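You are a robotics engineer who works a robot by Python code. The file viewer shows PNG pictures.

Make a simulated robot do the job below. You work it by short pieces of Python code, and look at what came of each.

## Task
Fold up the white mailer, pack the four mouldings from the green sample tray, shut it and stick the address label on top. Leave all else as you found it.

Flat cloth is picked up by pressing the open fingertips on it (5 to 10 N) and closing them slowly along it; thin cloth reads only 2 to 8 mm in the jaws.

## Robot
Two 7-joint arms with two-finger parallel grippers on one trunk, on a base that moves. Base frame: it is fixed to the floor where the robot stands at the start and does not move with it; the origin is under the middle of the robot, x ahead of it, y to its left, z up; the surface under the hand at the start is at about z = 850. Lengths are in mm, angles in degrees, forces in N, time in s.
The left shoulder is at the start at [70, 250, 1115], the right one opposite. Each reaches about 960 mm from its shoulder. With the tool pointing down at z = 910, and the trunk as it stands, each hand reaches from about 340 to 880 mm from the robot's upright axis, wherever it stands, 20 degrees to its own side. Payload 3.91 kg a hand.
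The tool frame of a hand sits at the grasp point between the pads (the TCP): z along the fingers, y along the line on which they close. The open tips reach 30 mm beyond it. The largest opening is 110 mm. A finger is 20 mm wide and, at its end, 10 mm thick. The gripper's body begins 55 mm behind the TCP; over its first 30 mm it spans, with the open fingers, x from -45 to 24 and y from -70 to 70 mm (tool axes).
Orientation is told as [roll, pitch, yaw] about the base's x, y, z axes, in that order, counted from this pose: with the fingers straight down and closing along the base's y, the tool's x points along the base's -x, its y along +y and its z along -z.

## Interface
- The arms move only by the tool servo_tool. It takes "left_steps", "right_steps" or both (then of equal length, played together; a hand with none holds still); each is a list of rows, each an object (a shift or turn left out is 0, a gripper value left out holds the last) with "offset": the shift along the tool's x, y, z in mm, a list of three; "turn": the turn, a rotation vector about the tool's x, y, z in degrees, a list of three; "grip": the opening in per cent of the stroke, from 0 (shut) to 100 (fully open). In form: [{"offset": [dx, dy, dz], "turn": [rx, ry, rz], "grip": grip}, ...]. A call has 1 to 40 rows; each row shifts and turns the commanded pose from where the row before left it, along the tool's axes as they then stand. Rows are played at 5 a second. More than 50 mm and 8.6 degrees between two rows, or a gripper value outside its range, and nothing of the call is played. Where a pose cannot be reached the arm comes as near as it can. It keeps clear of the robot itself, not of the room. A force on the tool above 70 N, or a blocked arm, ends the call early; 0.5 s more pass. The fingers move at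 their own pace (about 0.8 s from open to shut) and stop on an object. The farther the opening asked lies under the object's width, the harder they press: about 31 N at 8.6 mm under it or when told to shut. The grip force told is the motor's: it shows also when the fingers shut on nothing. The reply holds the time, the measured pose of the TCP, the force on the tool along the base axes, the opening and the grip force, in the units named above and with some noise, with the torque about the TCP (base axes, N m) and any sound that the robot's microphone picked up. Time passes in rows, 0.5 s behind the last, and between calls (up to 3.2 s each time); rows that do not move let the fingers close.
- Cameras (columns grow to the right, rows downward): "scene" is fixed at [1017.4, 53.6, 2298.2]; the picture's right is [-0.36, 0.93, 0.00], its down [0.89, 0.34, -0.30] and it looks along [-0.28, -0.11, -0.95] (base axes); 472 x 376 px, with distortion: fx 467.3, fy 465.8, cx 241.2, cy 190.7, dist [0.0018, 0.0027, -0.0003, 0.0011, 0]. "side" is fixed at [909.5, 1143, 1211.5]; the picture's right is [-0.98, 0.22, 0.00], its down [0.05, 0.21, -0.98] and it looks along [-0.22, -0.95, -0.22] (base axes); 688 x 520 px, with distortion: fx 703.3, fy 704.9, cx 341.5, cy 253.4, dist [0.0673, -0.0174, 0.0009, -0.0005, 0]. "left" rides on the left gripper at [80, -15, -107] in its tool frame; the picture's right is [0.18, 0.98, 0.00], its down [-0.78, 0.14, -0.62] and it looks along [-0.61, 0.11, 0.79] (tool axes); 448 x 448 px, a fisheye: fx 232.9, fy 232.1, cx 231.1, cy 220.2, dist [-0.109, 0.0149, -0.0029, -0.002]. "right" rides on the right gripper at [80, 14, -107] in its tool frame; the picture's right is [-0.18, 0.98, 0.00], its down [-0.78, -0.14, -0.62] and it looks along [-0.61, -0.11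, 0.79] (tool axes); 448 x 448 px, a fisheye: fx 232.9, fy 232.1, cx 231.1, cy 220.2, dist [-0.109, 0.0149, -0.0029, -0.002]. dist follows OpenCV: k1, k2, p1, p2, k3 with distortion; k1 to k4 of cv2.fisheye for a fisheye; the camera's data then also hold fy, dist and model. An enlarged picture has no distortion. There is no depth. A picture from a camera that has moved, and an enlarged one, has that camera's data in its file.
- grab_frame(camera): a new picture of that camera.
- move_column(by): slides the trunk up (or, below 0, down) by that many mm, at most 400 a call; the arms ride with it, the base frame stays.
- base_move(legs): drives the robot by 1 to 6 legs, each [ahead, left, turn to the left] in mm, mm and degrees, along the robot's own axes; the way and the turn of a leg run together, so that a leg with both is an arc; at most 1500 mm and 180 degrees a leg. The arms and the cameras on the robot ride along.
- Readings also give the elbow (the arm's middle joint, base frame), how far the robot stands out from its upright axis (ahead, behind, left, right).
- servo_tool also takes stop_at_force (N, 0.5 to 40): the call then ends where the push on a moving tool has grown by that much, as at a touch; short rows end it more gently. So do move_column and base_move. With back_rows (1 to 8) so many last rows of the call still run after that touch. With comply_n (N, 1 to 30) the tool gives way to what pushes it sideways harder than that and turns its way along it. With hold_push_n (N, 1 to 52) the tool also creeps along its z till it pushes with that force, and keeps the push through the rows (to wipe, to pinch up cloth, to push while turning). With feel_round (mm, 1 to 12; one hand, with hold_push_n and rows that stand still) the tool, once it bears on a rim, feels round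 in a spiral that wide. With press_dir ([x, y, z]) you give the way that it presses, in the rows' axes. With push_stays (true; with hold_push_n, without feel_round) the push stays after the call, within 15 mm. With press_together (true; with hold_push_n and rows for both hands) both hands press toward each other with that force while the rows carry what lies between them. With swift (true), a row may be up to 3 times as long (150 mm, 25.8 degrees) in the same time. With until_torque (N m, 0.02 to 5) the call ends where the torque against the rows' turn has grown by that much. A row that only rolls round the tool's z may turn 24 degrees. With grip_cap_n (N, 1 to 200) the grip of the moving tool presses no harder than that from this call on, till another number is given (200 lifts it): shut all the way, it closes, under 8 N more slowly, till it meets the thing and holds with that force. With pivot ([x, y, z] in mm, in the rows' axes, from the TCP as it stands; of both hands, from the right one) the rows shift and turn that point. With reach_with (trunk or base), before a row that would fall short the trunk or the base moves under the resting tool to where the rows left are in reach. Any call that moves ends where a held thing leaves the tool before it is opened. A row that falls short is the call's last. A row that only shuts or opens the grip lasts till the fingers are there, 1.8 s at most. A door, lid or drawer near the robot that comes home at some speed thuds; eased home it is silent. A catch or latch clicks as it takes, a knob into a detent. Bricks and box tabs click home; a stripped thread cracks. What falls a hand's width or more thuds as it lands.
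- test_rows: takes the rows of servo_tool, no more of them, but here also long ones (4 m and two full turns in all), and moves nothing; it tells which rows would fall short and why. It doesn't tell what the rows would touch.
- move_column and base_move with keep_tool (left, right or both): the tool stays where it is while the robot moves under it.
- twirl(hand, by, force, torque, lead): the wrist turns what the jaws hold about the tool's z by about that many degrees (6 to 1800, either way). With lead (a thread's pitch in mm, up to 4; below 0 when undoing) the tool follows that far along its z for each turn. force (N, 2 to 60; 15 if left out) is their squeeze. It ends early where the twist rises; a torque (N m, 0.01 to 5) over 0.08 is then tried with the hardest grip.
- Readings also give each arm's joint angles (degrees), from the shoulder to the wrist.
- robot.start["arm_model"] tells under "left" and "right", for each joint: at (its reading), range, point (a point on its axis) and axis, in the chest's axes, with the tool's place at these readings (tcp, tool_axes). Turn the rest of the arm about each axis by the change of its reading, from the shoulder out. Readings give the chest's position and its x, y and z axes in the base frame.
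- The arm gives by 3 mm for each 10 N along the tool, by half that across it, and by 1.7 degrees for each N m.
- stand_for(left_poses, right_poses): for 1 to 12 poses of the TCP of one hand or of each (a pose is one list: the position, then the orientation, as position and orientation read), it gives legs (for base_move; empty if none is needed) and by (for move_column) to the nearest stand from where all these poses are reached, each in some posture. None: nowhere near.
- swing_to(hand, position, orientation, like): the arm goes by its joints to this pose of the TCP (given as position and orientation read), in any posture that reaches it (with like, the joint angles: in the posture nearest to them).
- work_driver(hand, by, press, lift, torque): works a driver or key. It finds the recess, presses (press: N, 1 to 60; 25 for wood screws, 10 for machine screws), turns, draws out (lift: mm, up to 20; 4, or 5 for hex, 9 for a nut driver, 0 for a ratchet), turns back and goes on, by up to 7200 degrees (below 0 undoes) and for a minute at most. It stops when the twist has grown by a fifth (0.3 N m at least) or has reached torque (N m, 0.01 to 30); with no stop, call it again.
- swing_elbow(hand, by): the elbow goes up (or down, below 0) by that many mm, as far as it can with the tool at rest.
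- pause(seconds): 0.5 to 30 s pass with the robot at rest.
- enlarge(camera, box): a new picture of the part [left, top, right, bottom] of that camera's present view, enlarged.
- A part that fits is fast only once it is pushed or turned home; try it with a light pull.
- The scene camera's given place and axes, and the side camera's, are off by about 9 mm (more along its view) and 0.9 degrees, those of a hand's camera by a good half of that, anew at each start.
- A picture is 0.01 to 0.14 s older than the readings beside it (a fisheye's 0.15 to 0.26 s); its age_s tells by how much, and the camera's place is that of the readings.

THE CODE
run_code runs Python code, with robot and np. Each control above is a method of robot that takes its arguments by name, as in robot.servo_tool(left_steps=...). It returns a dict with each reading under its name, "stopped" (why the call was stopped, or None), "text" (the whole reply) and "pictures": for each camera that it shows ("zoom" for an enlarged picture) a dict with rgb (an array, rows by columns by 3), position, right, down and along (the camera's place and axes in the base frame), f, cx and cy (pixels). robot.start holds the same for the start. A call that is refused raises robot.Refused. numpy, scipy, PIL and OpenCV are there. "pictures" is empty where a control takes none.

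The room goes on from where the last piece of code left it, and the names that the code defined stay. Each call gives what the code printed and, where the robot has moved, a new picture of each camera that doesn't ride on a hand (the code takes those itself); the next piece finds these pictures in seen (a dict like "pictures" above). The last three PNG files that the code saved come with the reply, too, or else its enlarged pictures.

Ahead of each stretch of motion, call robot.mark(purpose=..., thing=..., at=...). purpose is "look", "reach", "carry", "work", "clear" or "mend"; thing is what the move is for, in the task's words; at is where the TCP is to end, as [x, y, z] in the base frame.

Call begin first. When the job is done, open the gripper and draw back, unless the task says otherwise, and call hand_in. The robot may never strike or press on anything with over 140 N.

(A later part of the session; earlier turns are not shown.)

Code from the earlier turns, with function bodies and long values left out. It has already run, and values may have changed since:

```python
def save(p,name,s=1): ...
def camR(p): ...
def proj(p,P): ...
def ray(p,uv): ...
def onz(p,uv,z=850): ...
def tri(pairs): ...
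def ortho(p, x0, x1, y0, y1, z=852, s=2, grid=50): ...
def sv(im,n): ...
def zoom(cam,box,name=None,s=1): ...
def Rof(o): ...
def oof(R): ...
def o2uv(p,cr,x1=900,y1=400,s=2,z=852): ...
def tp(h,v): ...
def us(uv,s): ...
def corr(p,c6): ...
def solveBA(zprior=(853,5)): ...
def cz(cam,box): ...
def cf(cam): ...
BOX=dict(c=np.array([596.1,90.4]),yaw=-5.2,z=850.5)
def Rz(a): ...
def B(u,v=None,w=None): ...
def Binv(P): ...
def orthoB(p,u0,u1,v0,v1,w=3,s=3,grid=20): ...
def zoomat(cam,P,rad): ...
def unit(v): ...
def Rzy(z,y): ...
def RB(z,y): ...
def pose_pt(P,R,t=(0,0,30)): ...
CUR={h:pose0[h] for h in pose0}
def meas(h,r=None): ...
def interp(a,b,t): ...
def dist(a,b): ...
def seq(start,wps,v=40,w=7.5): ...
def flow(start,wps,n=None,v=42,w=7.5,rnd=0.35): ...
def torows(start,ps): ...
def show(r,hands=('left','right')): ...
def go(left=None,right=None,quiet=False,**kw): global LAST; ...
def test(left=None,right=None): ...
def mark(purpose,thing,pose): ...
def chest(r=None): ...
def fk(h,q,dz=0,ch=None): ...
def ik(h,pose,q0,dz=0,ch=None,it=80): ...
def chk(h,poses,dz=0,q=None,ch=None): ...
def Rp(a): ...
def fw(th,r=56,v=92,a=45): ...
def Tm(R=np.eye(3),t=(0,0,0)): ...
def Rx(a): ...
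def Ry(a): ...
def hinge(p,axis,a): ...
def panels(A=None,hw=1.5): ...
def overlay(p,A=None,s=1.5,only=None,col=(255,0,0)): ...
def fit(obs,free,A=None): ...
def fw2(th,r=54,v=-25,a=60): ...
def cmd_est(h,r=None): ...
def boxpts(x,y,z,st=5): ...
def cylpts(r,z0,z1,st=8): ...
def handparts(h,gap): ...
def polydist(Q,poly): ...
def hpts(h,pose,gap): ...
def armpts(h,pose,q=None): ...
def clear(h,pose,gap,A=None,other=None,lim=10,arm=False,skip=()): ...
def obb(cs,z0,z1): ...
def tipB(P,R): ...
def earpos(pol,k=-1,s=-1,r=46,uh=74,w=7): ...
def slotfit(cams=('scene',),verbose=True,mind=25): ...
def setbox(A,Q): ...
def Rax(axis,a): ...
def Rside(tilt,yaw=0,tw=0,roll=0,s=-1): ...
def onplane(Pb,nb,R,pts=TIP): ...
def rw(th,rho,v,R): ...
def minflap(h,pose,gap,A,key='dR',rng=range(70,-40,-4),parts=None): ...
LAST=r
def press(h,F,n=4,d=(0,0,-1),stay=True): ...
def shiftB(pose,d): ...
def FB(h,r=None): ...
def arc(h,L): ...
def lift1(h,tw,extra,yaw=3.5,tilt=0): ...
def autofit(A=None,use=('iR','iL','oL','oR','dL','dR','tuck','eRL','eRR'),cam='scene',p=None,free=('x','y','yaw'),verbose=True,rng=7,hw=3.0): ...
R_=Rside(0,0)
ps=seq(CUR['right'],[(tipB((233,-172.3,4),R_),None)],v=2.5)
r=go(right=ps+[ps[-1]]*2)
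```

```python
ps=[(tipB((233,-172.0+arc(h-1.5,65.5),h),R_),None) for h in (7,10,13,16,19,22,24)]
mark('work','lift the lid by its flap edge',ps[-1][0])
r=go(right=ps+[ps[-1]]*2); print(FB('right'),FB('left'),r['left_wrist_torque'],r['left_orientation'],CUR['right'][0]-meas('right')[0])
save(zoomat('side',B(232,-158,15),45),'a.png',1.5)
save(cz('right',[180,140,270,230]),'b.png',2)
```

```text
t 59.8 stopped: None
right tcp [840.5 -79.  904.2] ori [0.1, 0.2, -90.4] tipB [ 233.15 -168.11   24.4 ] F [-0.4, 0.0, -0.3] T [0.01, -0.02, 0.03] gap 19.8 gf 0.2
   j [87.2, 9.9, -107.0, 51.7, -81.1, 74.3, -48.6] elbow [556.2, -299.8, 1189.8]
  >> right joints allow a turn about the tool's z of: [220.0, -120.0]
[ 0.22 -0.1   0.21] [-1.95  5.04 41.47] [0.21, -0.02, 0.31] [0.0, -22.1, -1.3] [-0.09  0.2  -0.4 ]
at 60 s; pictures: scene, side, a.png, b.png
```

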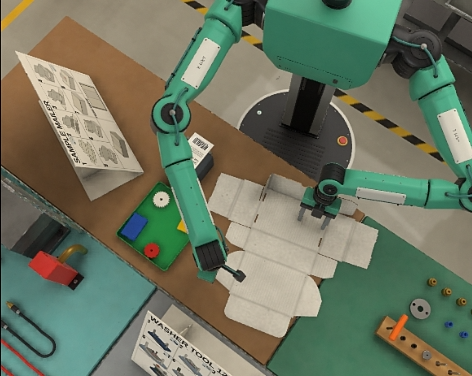

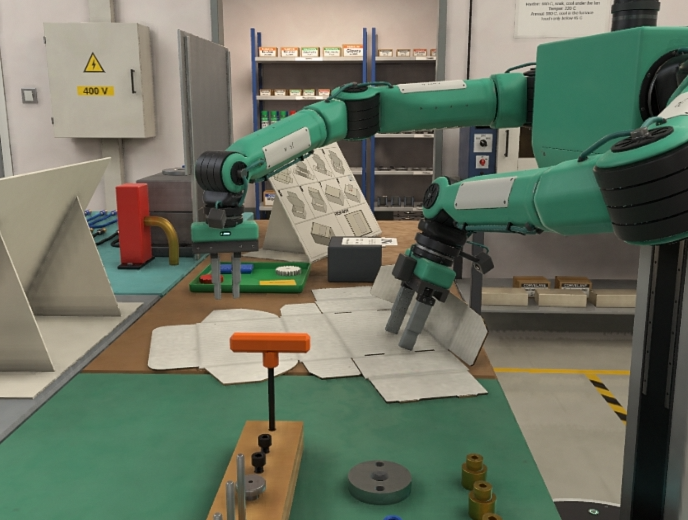

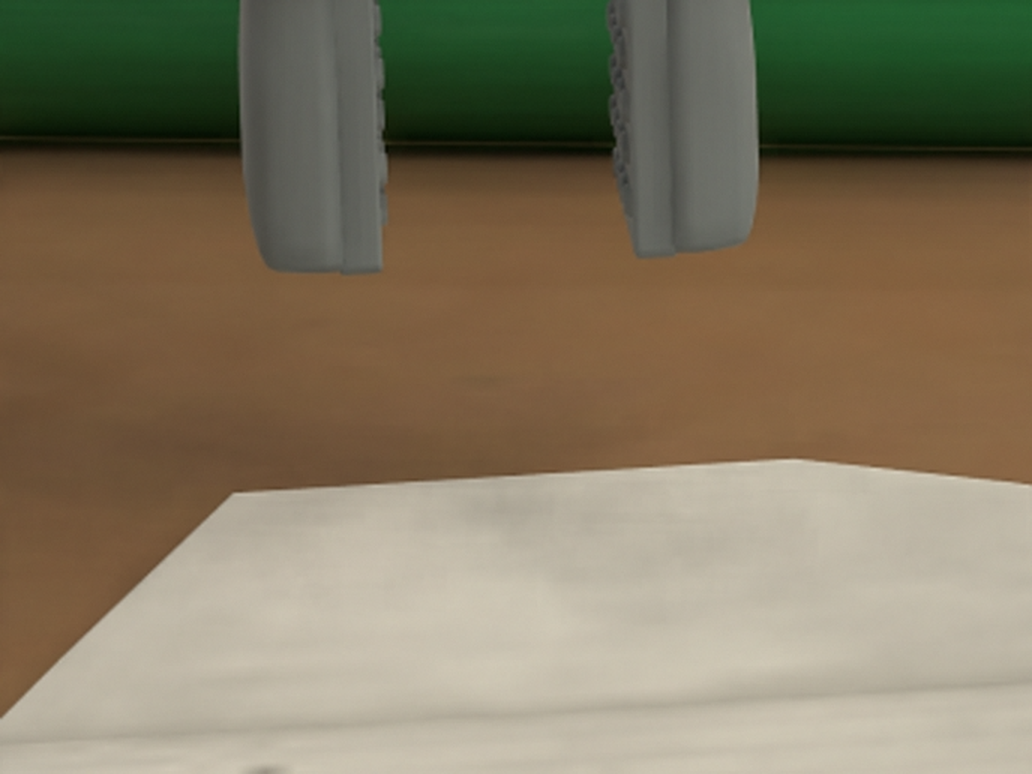

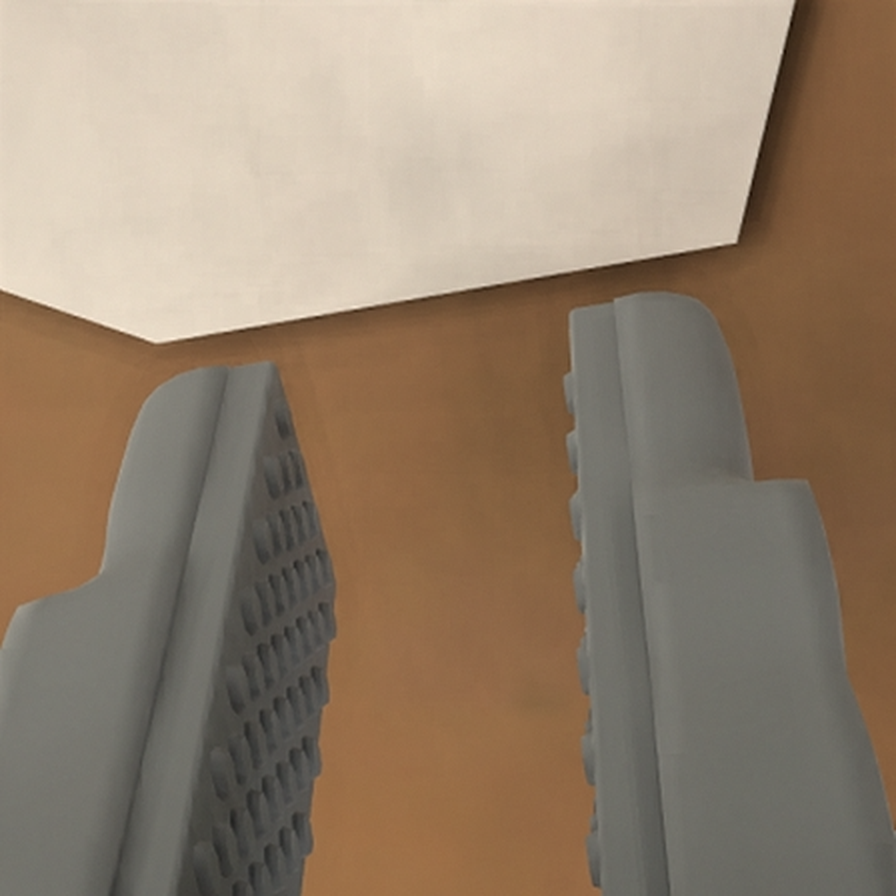

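```python
p2=autofit()
pa=zoomat('side',B(232,-168,5),40); sv(overlay(pa,None,1.5,only=('dR','lid')),'a.png')
pb_=zoomat('side',B(232,0,5),160); sv(overlay(pb_,None,1.5),'b.png')
pr=cf('right'); save(pr,'c.png',2)
```

```text
{'c': array([609.14,  91.39]), 'yaw': np.float64(-0.5123589390271737), 'z': 849.8} n 185 bias -0.10 rms 0.32
at 60 s; pictures: a.png, b.png, c.png
```

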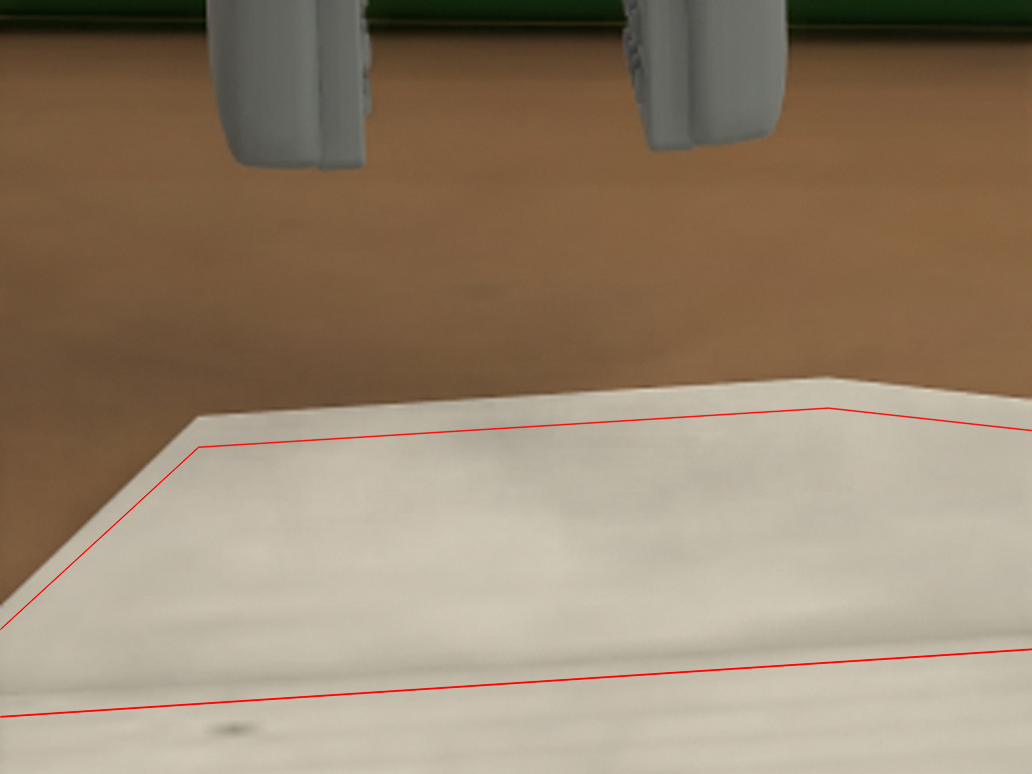

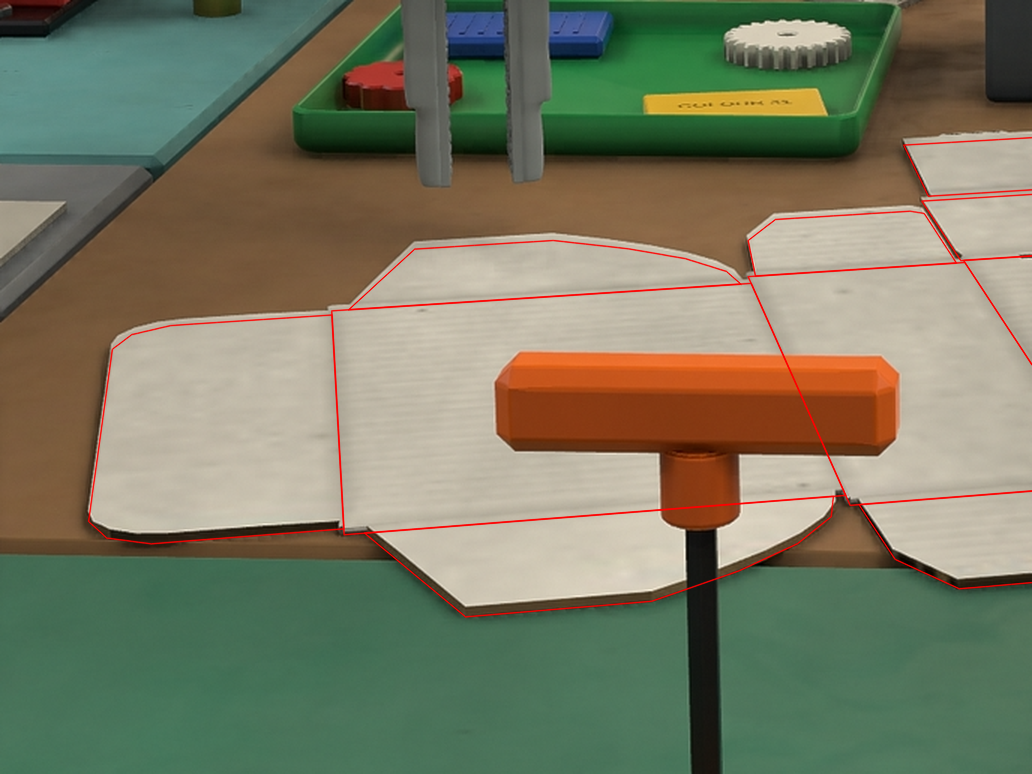

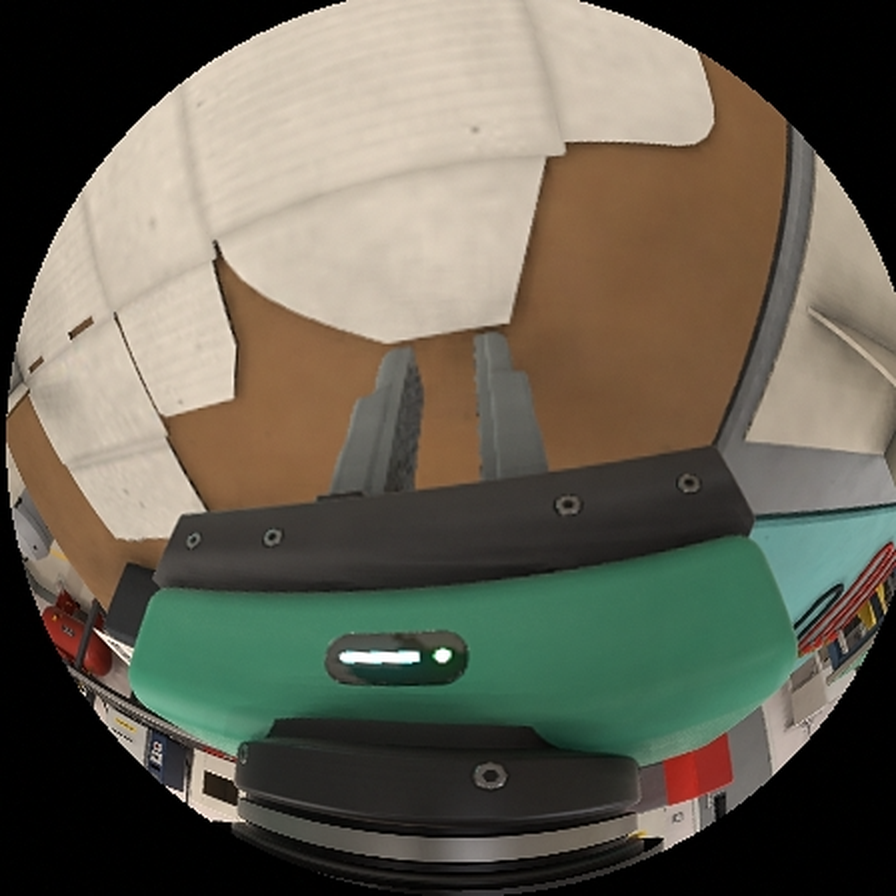

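```python
CUR['right']=meas('right'); R_=Rside(0,0)
mark('mend','lid flap slipped: take its edge again',tipB((233,-174,0),R_))
ps=seq(CUR['right'],[(tipB((233,-179,9),R_),None),(tipB((233,-180,2),R_),None),(tipB((233,-179,-1),R_),None)],v=9)+[(tipB((233,-179,-1),R_),None)]+[(tipB((233,v_,-1),R_),None) for v_ in (-176,-173,-170.5,-170.5,-170.5,-170.5)]
r=go(right=ps,quiet=True); print(FB('right'),Binv(meas('right')[0])-[0,0,30])
mark('work','lift the lid by its flap edge',tipB((233,-168,15),R_))
shots=[cz('right',[190,150,260,200])]
for h in (3,5.5,8,10.5,13):
    p_=tipB((233,-170.5+arc(h-2,65.5),h),R_)
    r=go(right=[(p_,None)]*3,quiet=True); f=FB('right')
    print(h,f,Binv(meas('right')[0])-[0,0,30],r['left_wrist_torque'],r['left_orientation'])
    shots.append(cz('right',[190,150,260,200]))
    if f[1]>-2.5: break
while len(shots)<6: shots.append(shots[-1])
sv(np.vstack([np.hstack([s_['rgb'] for s_ in shots[:3]]),np.hstack([s_['rgb'] for s_ in shots[3:6]])]),'b.png')
save(zoomat('side',B(232,-158,10),60),'a.png',1.5)
```

```text
[ 0.14 -7.49  4.83] [ 232.13 -174.52    0.3 ]
3 [ 0.49 -7.18  0.37] [ 232.33 -174.22    0.6 ] [0.18, -0.07, 0.32] [-0.1, -22.2, -1.1]
5.5 [ 1.33 -7.65  0.07] [ 232.74 -174.92    4.5 ] [0.14, -0.03, 0.3] [-0.1, -22.2, -1.1]
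8 [ 0.15 -6.39 -0.28] [ 232.23 -174.42    6.8 ] [0.17, -0.06, 0.33] [-0.1, -22.3, -1.1]
10.5 [-0.12 -0.33  0.61] [ 232.59 -170.12   10.1 ] [0.25, -0.03, 0.4] [-0.1, -22.3, -1.0]
at 65 s; pictures: scene, side, b.png, a.png
```

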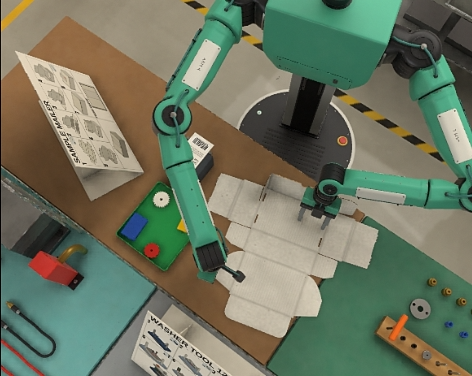

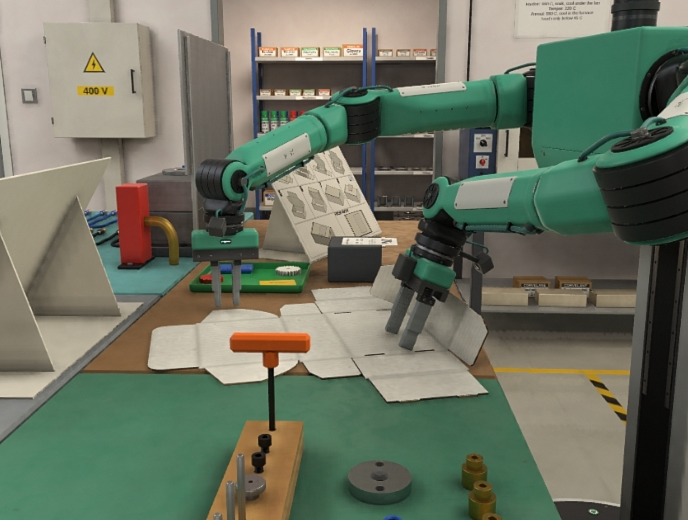

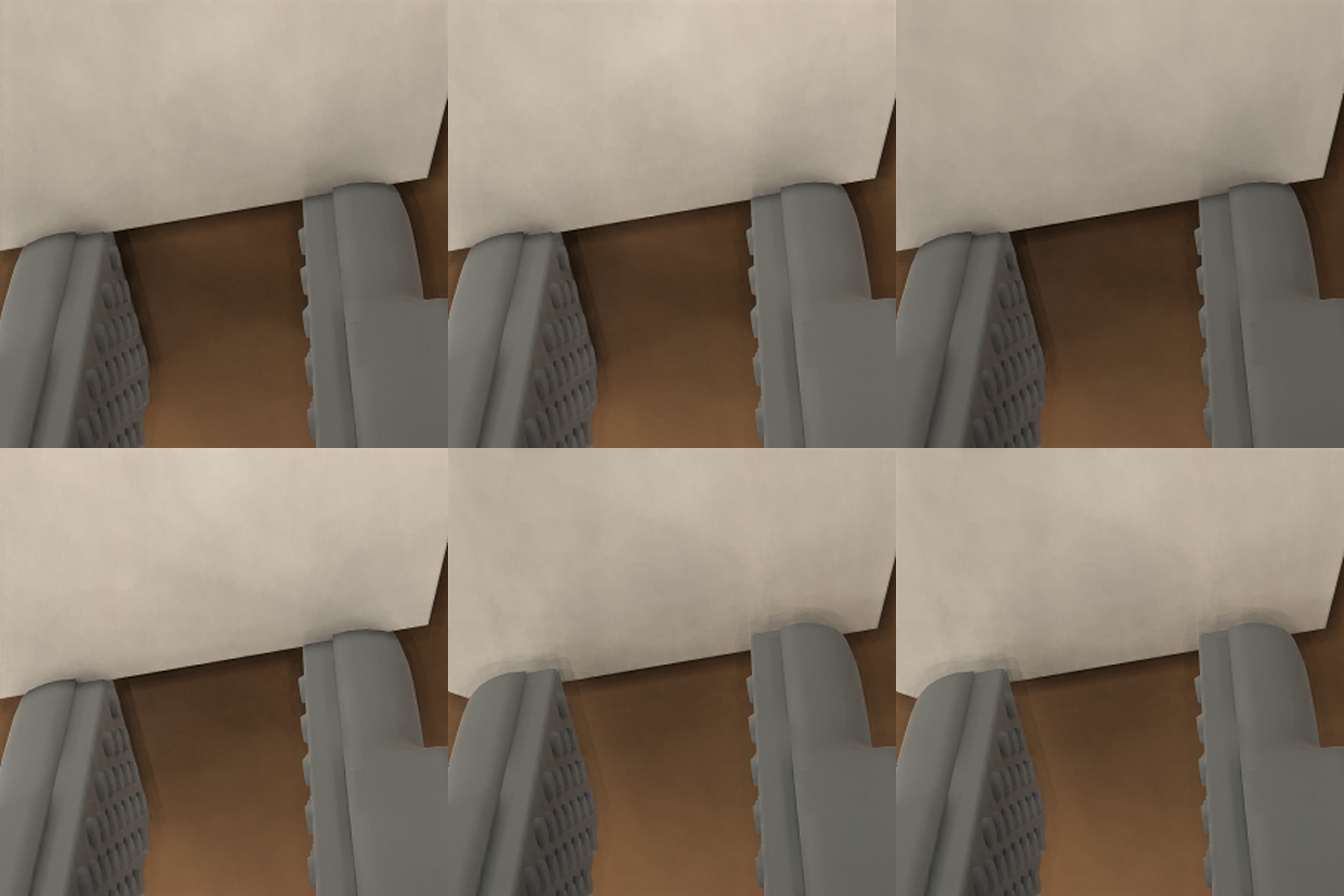

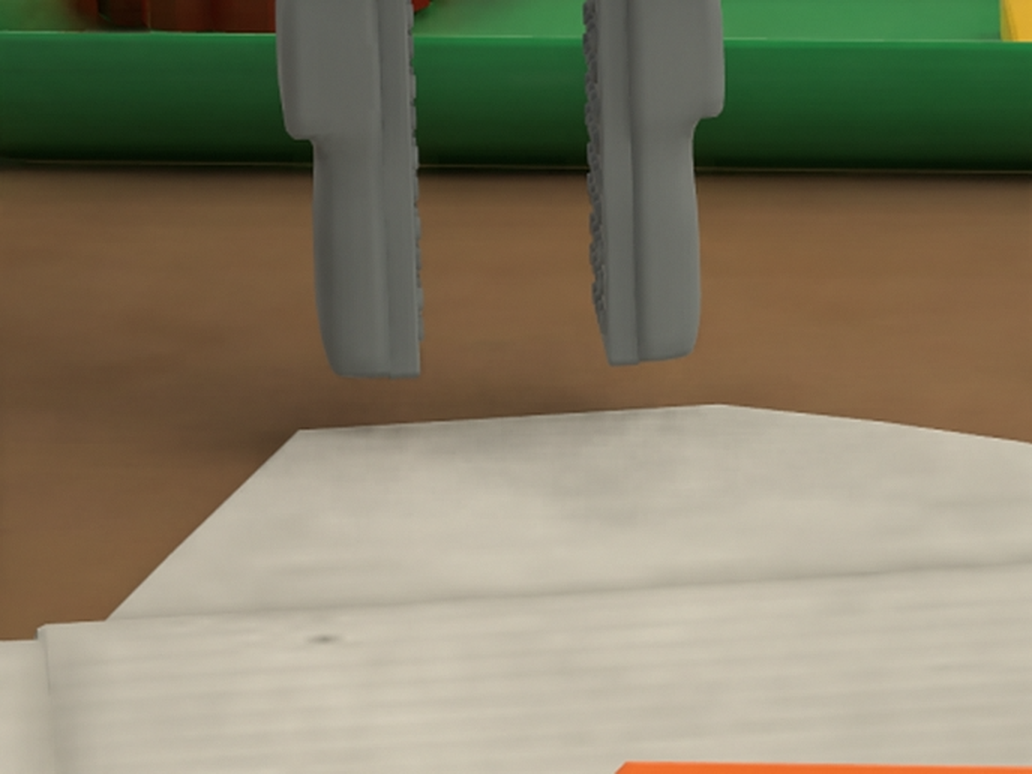

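```python
p2=autofit()
def Rpad(tilt,yaw=0,tw=0,roll=0,s=-1):
    """y along +v, camera toward the robot; the outer finger's pad faces the box"""
    return Rz(BOX['yaw'])@Rz(yaw)@Rax((1,0,0),-s*tilt)@Rzy((0,0,-1),(0,1,0))@Rax((0,1,0),tw)@Rax((0,0,1),roll)
print(Rpad(0,0,-25)[:,2],Rpad(60)[:,1],Rpad(60,0,0,90)[:,1],Rside(60)[:,1])
pr=cz('right',[150,110,300,260]); save(pr,'b.png',2)
cP=np.array([-9,-55,30.])
CUR['right']=meas('right')
g0=pose_pt(B(243,-171,14),Rpad(2.5,4),cP); g1=pose_pt(B(243,-170,3),Rpad(2.5,4),cP)
mid=pose_pt(B(238,-150,30),Rpad(2,-45))
ps=flow(CUR['right'],[(mid,100),(g0,100),(g1,100)],v=25)
for p_,g in ps[::2]: print(clear('right',p_,110,None,lim=6,arm=True))
test(right=ps)
```

```text
{'c': array([609.46,  91.65]), 'yaw': np.float64(-0.36897850498190515), 'z': 849.8} n 187 bias -0.15 rms 0.32
[ 0.42 -0.   -0.91] [0.   0.5  0.87] [ 1.   -0.01  0.  ] [ 1.   -0.01  0.  ]
ik0/0 m33
ik0/0 m33
ik0/0 m32
ik0/0 m31
ik0/0 m30
ik0/0 m29
ik0/0 m28
ik0/0 m27; f+~lid 5; f-~dR 1; f-~table 3
every row is in reach
at 65 s; pictures: scene, side, b.png
```

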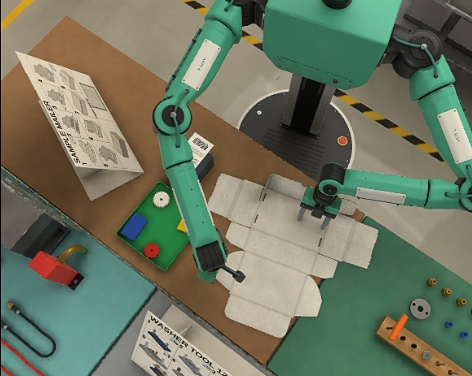

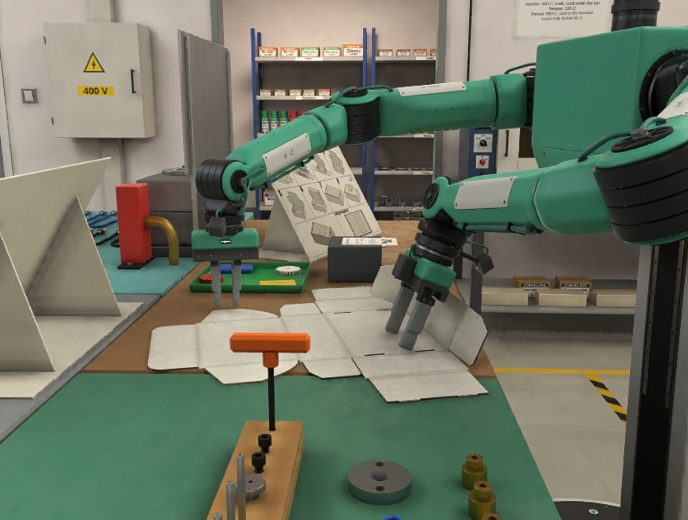

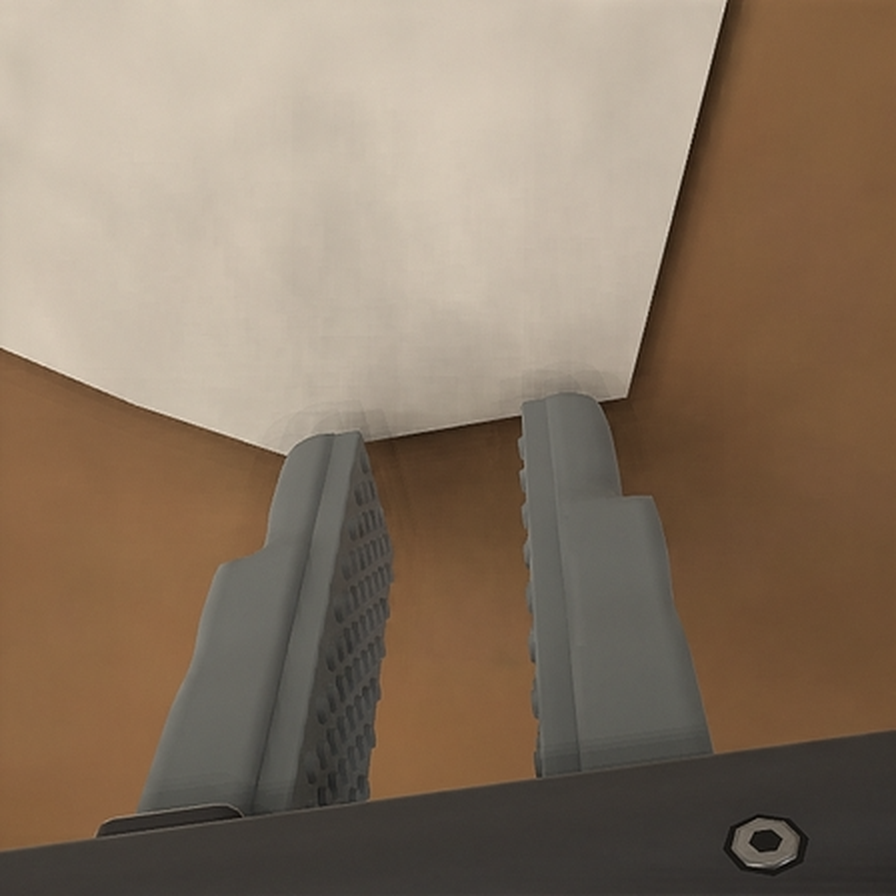

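```python
mark('mend','lid flap: take its edge with the pad',g1)
g2=pose_pt(B(243,-170.5,-0.6),Rpad(2.5,4),cP)
r=go(right=ps+[(g2,100)]*3); print(FB('right'),Binv(meas('right')[0]+meas('right')[1]@cP))
pr=cz('right',[80,150,200,260]); save(pr,'b.png',2)
save(zoomat('side',B(232,-158,10),60),'a.png',1.5)
```

```text
t 69.0 stopped: None
right tcp [838.9 -27.6 882.9] ori [2.0, -0.2, 3.7] tipB [ 230.23 -116.71    3.12] F [0.7, -0.4, 2.5] T [-0.15, -0.05, 0.08] gap 109.7 gf 0.3
   j [83.0, 3.9, -102.6, 45.1, -84.1, 74.5, -142.7] elbow [555.7, -257.6, 1165.2]
  >> right joints allow a turn about the tool's z of: [320.0, -20.0]
[ 1.2  -0.12  1.78] [ 243.12 -170.9     1.23]
at 69 s; pictures: scene, side, b.png, a.png
```

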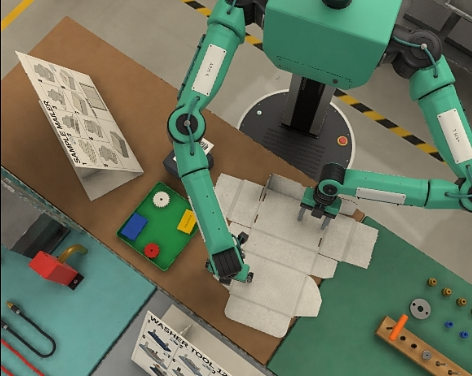

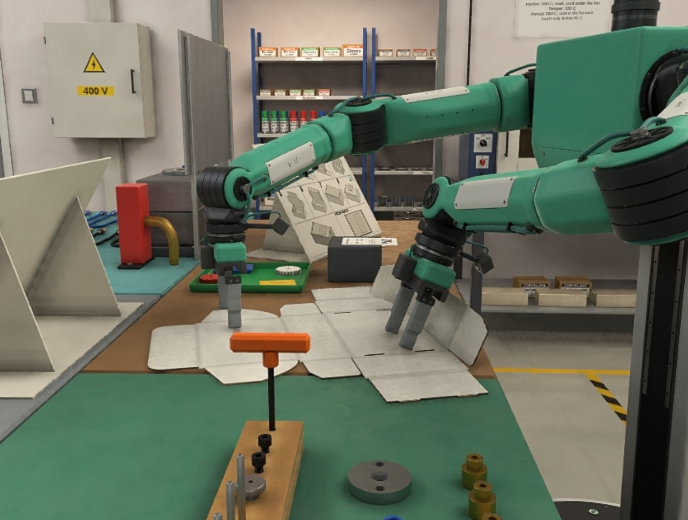

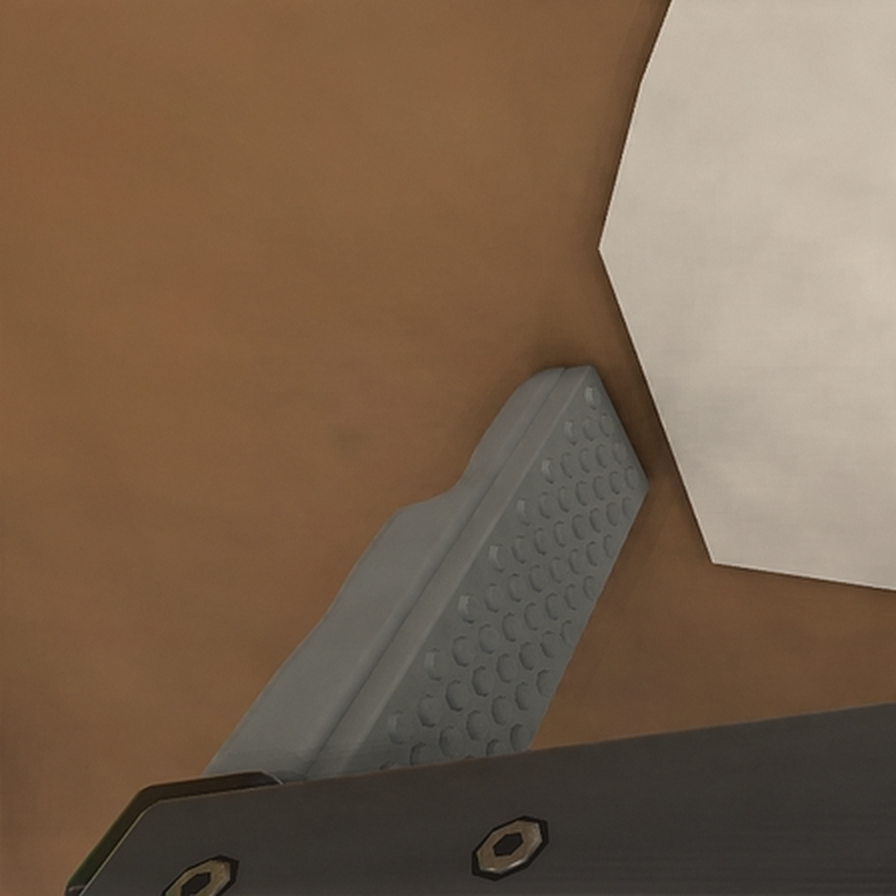

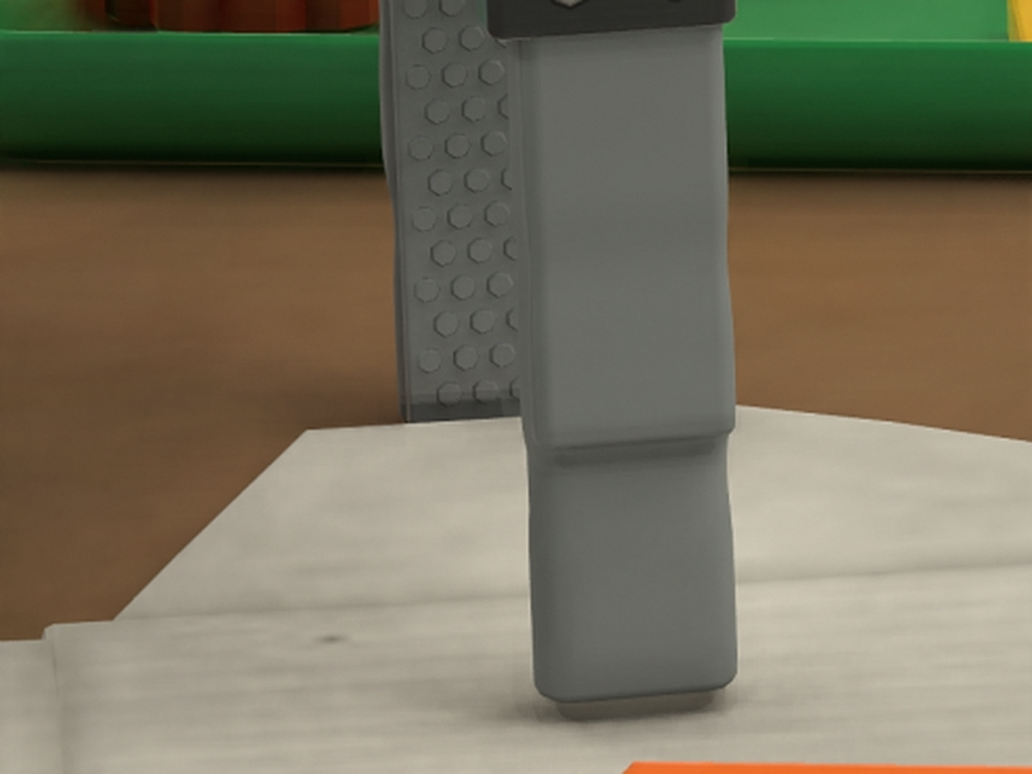

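```python
def padpt(h='right',c=None): 
    p,R=meas(h); return Binv(p+R@(cP if c is None else c))
mark('work','lift the lid by its flap edge',pose_pt(B(243,-160,16),Rpad(3,4),cP))
ps=[(pose_pt(B(243,v_,-0.5),Rpad(2.5,4),cP),None) for v_ in (-167.5,-164.5,-161.5,-161.3,-161.3,-161.3)]
r=go(right=ps,quiet=True); print(FB('right'),padpt())
shots=[cz('right',[115,175,185,235])]
for hs in ((3,6,8),(10.5,13),(15.5,18)):
    ps=[(pose_pt(B(243,-161.3+arc(h-2,65.5),h),Rpad(2.5+h*0.1,4),cP),None) for h in hs]
    r=go(right=ps+[ps[-1]]*2,quiet=True); f=FB('right')
    print(hs,f,padpt(),r['left_wrist_torque'],r['left_orientation'])
    shots.append(cz('right',[115,175,185,235]))
    if f[1]>-2.0: break
while len(shots)<4: shots.append(shots[-1])
sv(np.vstack([np.hstack([s_['rgb'] for s_ in shots[:2]]),np.hstack([s_['rgb'] for s_ in shots[2:4]])]),'b.png')
save(zoomat('side',B(232,-158,10),90),'a.png',1.5)
```

```text
[-0.71 -7.2   2.57] [ 243.82 -166.33    0.08]
(3, 6, 8) [ 2.25 -5.48  0.16] [ 244.61 -164.67    7.23] [0.15, -0.02, 0.4] [0.0, -22.2, -1.0]
(10.5, 13) [ 0.89 -4.13 -0.15] [ 244.87 -163.86   12.05] [0.19, -0.05, 0.41] [0.0, -22.2, -1.0]
(15.5, 18) [ 0.71 -6.54  0.12] [ 243.29 -163.48   17.72] [0.18, -0.06, 0.46] [0.0, -22.2, -1.0]
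at 73 s; pictures: scene, side, b.png, a.png
```

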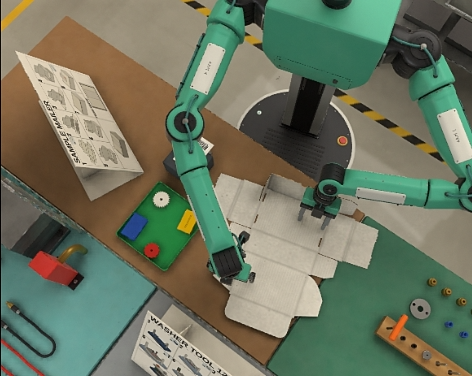

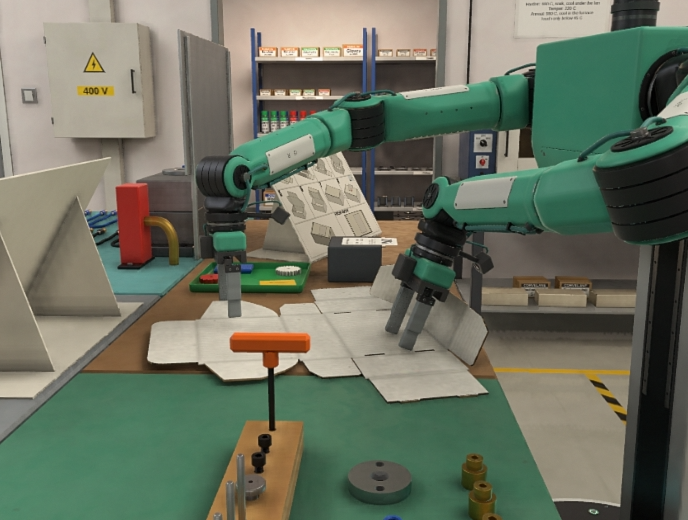

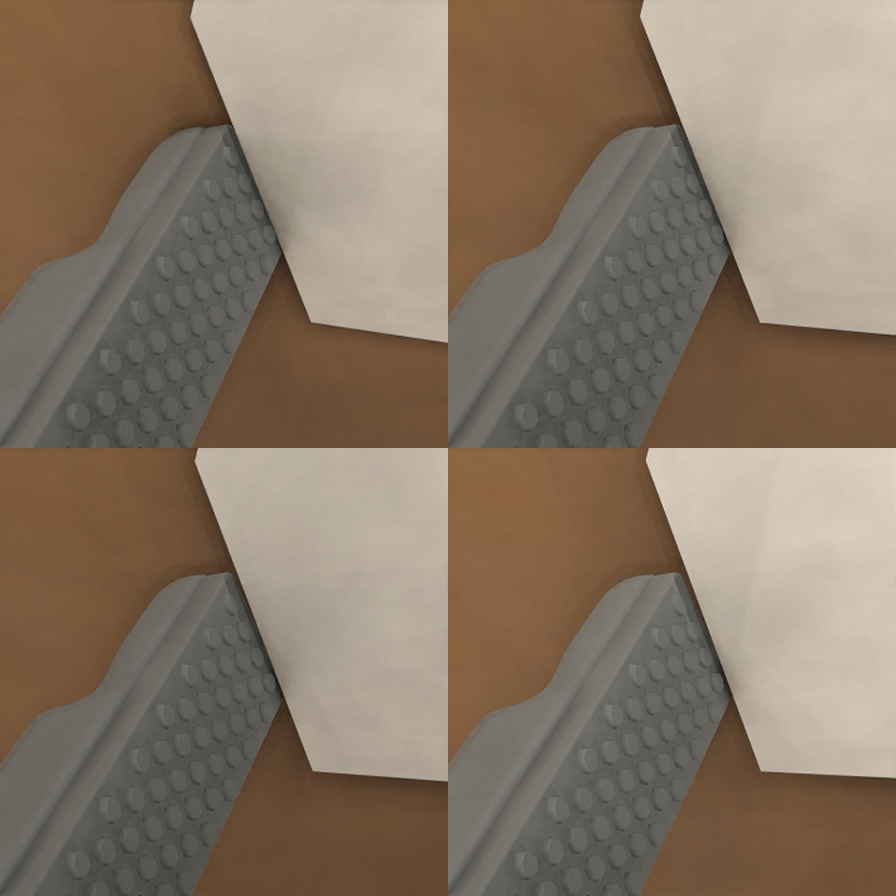

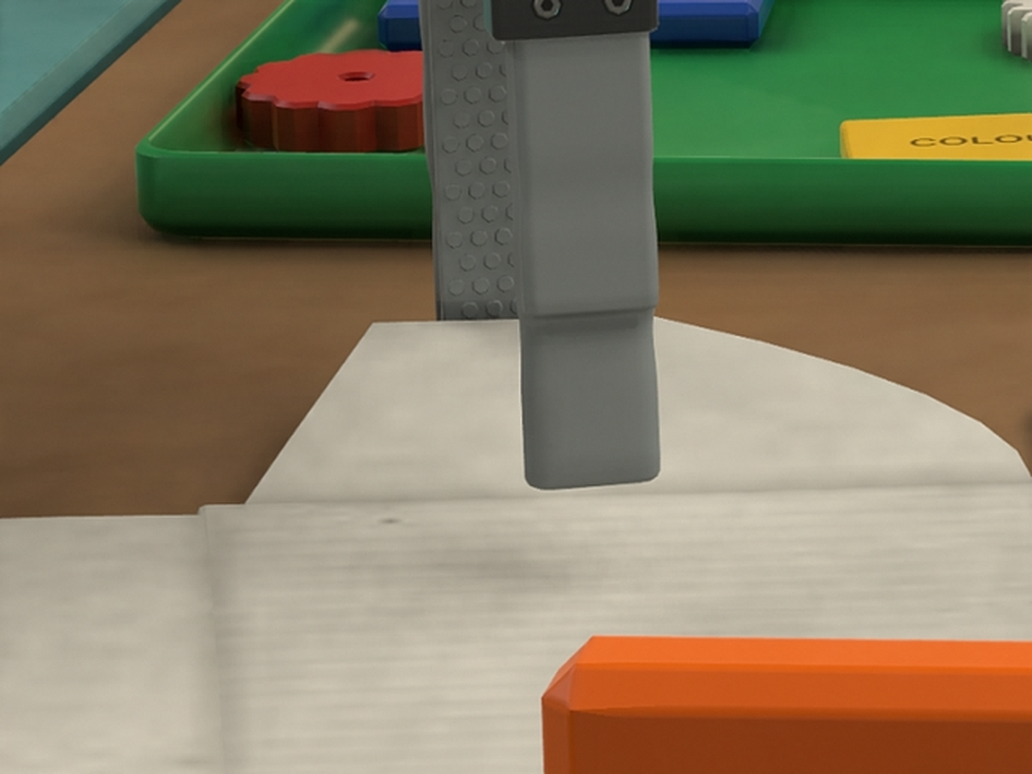

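```python
cA=np.array([-9.5,-55,29.]); EA=Binv(CUR['right'][0]+CUR['right'][1]@cA); print(EA)
ps=[(pose_pt(B(EA+[0,dv,dh]),Rpad(t,4.5,tw),cA),None) for dv,dh,t,tw in [(0.2,0.5,4.5,-3),(0.4,1.3,5,-8),(0.6,2.2,5.5,-14),(0.9,3.1,6,-20),(1.1,4,6.5,-26),(1.3,4.5,7,-30)]]
mark('work','get a finger under the lid flap',ps[-1][0])
r=go(right=ps+[ps[-1]]*2,quiet=True); print(FB('right'),padpt(c=cA))
save(cz('right',[115,175,185,235]),'b.png',2)
save(zoomat('side',B(232,-158,10),90),'a.png',1.5)
```

```text
[ 243.5  -159.36   19.  ]
[ 2.17 -5.58 -0.52] [ 243.69 -162.67   23.02]
at 75 s; pictures: scene, side, b.png, a.png
```

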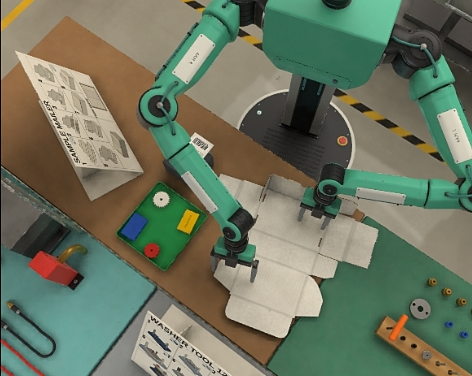

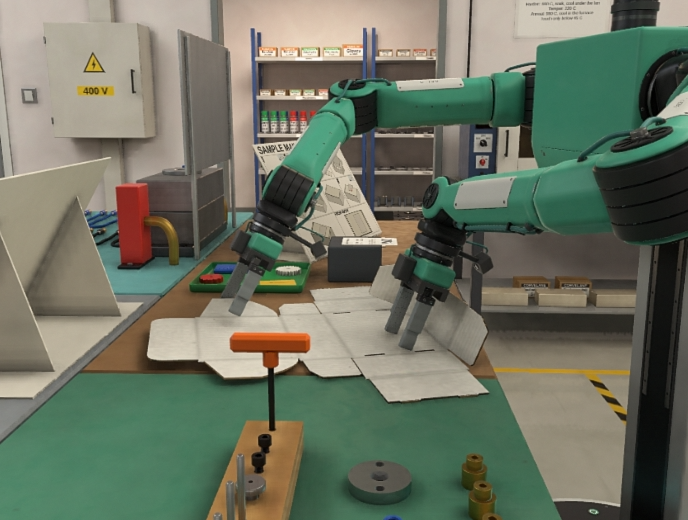

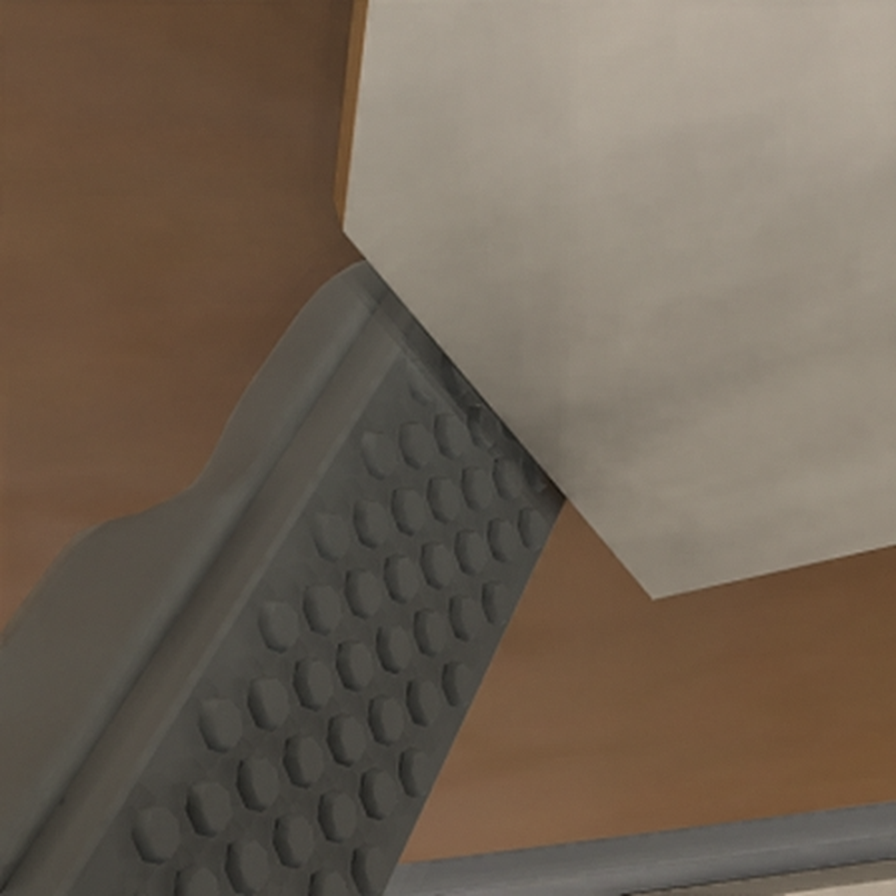

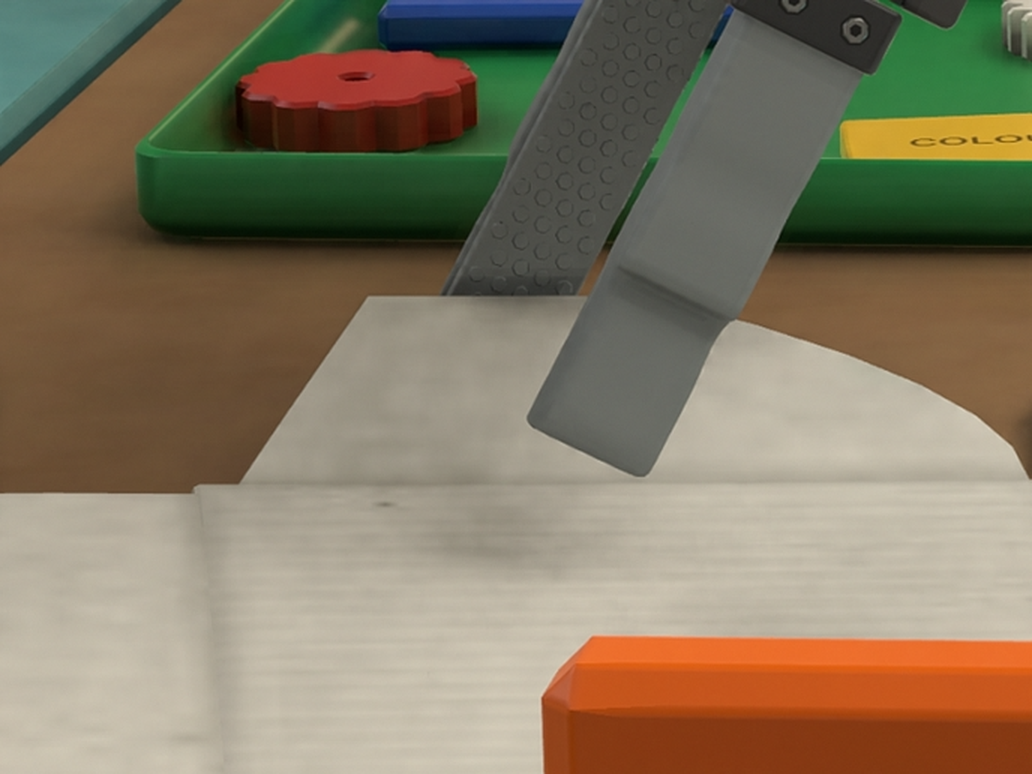

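```python
cB=np.array([9.5,-55,19.]); EB=Binv(CUR['right'][0]+CUR['right'][1]@cB); EA=Binv(CUR['right'][0]+CUR['right'][1]@cA); print(EA,EB)
E=np.array([EB[0],EA[1],EB[2]])
w=[(pose_pt(B(E+[0,dv,dh]),Rpad(t,yw,tw),cB),None) for dv,dh,t,yw,tw in [(0,0,9,-1,-30),(0.3,0.5,15,-4,-30),(0.6,1.5,30,-4,-29),(1,3,45,-4,-27),(2,4,58,-4,-23)]]
cT=np.array([0,-55,30.])
w+=[(pose_pt(B(229,-138,22),Rpad(66,-3,-15),cT),None),(pose_pt(B(228,-124,26),Rpad(71,-3,-8),cT),None)]
ps=seq(CUR['right'],w,v=14,w=7.5)
for p_,g in ps[1::2]: print(np.round(Binv(p_[0]+p_[1]@cT)),clear('right',p_,110,dict(R=6),lim=8,arm=True,skip=('dR',)))
def fm(th,rho,v,R,gap,d=8):
    t=np.radians(th); dd=np.array([np.cos(t),0,np.sin(t)]); n=np.array([-np.sin(t),0,np.cos(t)])
    return pose_pt(B(np.array([71.5,v,1.5])+rho*dd-d*n),R,(0,-gap/2-5,30))
Lp=(meas('left'),66)
plan2=[(14,156,-122,71,-8,15,110,8),(21,150,-120,70,-10,45,110,11),(28,138,-118,68,-6,75,110,12),(36,112,-115,68,8,90,50,11)]
for th,rho,v,tilt,yaw,roll,gap,d in plan2:
    p_=fm(th,rho,v,Rpad(tilt,yaw,0,roll),gap,d); A=dict(R=th)
    print(th,'flap',minflap('right',p_,gap,A,parts=('f-','body')),clear('right',p_,gap,A,Lp,arm=True))
```

```text
[ 243.5  -158.06   23.5 ] [ 222.11 -159.64   22.66]
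[ 236. -157.   19.] ik0/0 m41
[ 236. -157.   19.] ik0/0 m45
[ 236. -156.   20.] ik0/0 m50
[ 236. -154.   22.] ik0/0 m53
[ 235. -152.   23.] ik0/0 m36
[ 229. -138.   22.] ik0/0 m18
[ 228. -124.   26.] ik0/0 m10; arm~disp 0; arm~label 0
14 flap 18 ik0/0 m22; f-~dR -1
21 flap 22 ik0/0 m44; f-~dR -1
28 flap 22 ik0/0 m43; f-~dR -1
36 flap 18 ik0/0 m44; f-~lid 8; f-~dR -1; body~dR 9
at 75 s; pictures: none, as the robot has not moved
```

```python
print(LAST['right_elbow'],LAST['right_joint angles'])
psA=seq(CUR['right'],w[:5],v=14,w=7.5)
test(right=ps)
mark('work','get a finger under the lid flap',ps[-1][0])
r=go(right=psA); print(FB('right'),padpt(c=cB))
save(cz('right',[100,160,200,250]),'b.png',2)
```

```text
[547.6, -335.8, 1198.7] [88.9, 15.4, -111.9, 77.4, -115.3, 49.9, -105.1]
every row is in reach
t 77.8 stopped: None
right tcp [833.7 -55.4 932.6] ori [59.9, -11.9, -24.5] tipB [ 238.62 -123.18   68.08] F [-0.6, -2.0, -1.3] T [-0.07, 0.05, -0.01] gap 109.9 gf 0.8
   j [71.9, 33.0, -89.6, 79.5, -74.7, 20.1, -136.4] elbow [487.0, -448.7, 1107.7]
  >> right joints allow a turn about the tool's z of: [360.0, -30.0]
[-0.59 -2.   -1.3 ] [ 222.89 -156.78   24.96]
at 78 s; pictures: scene, side, b.png
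```

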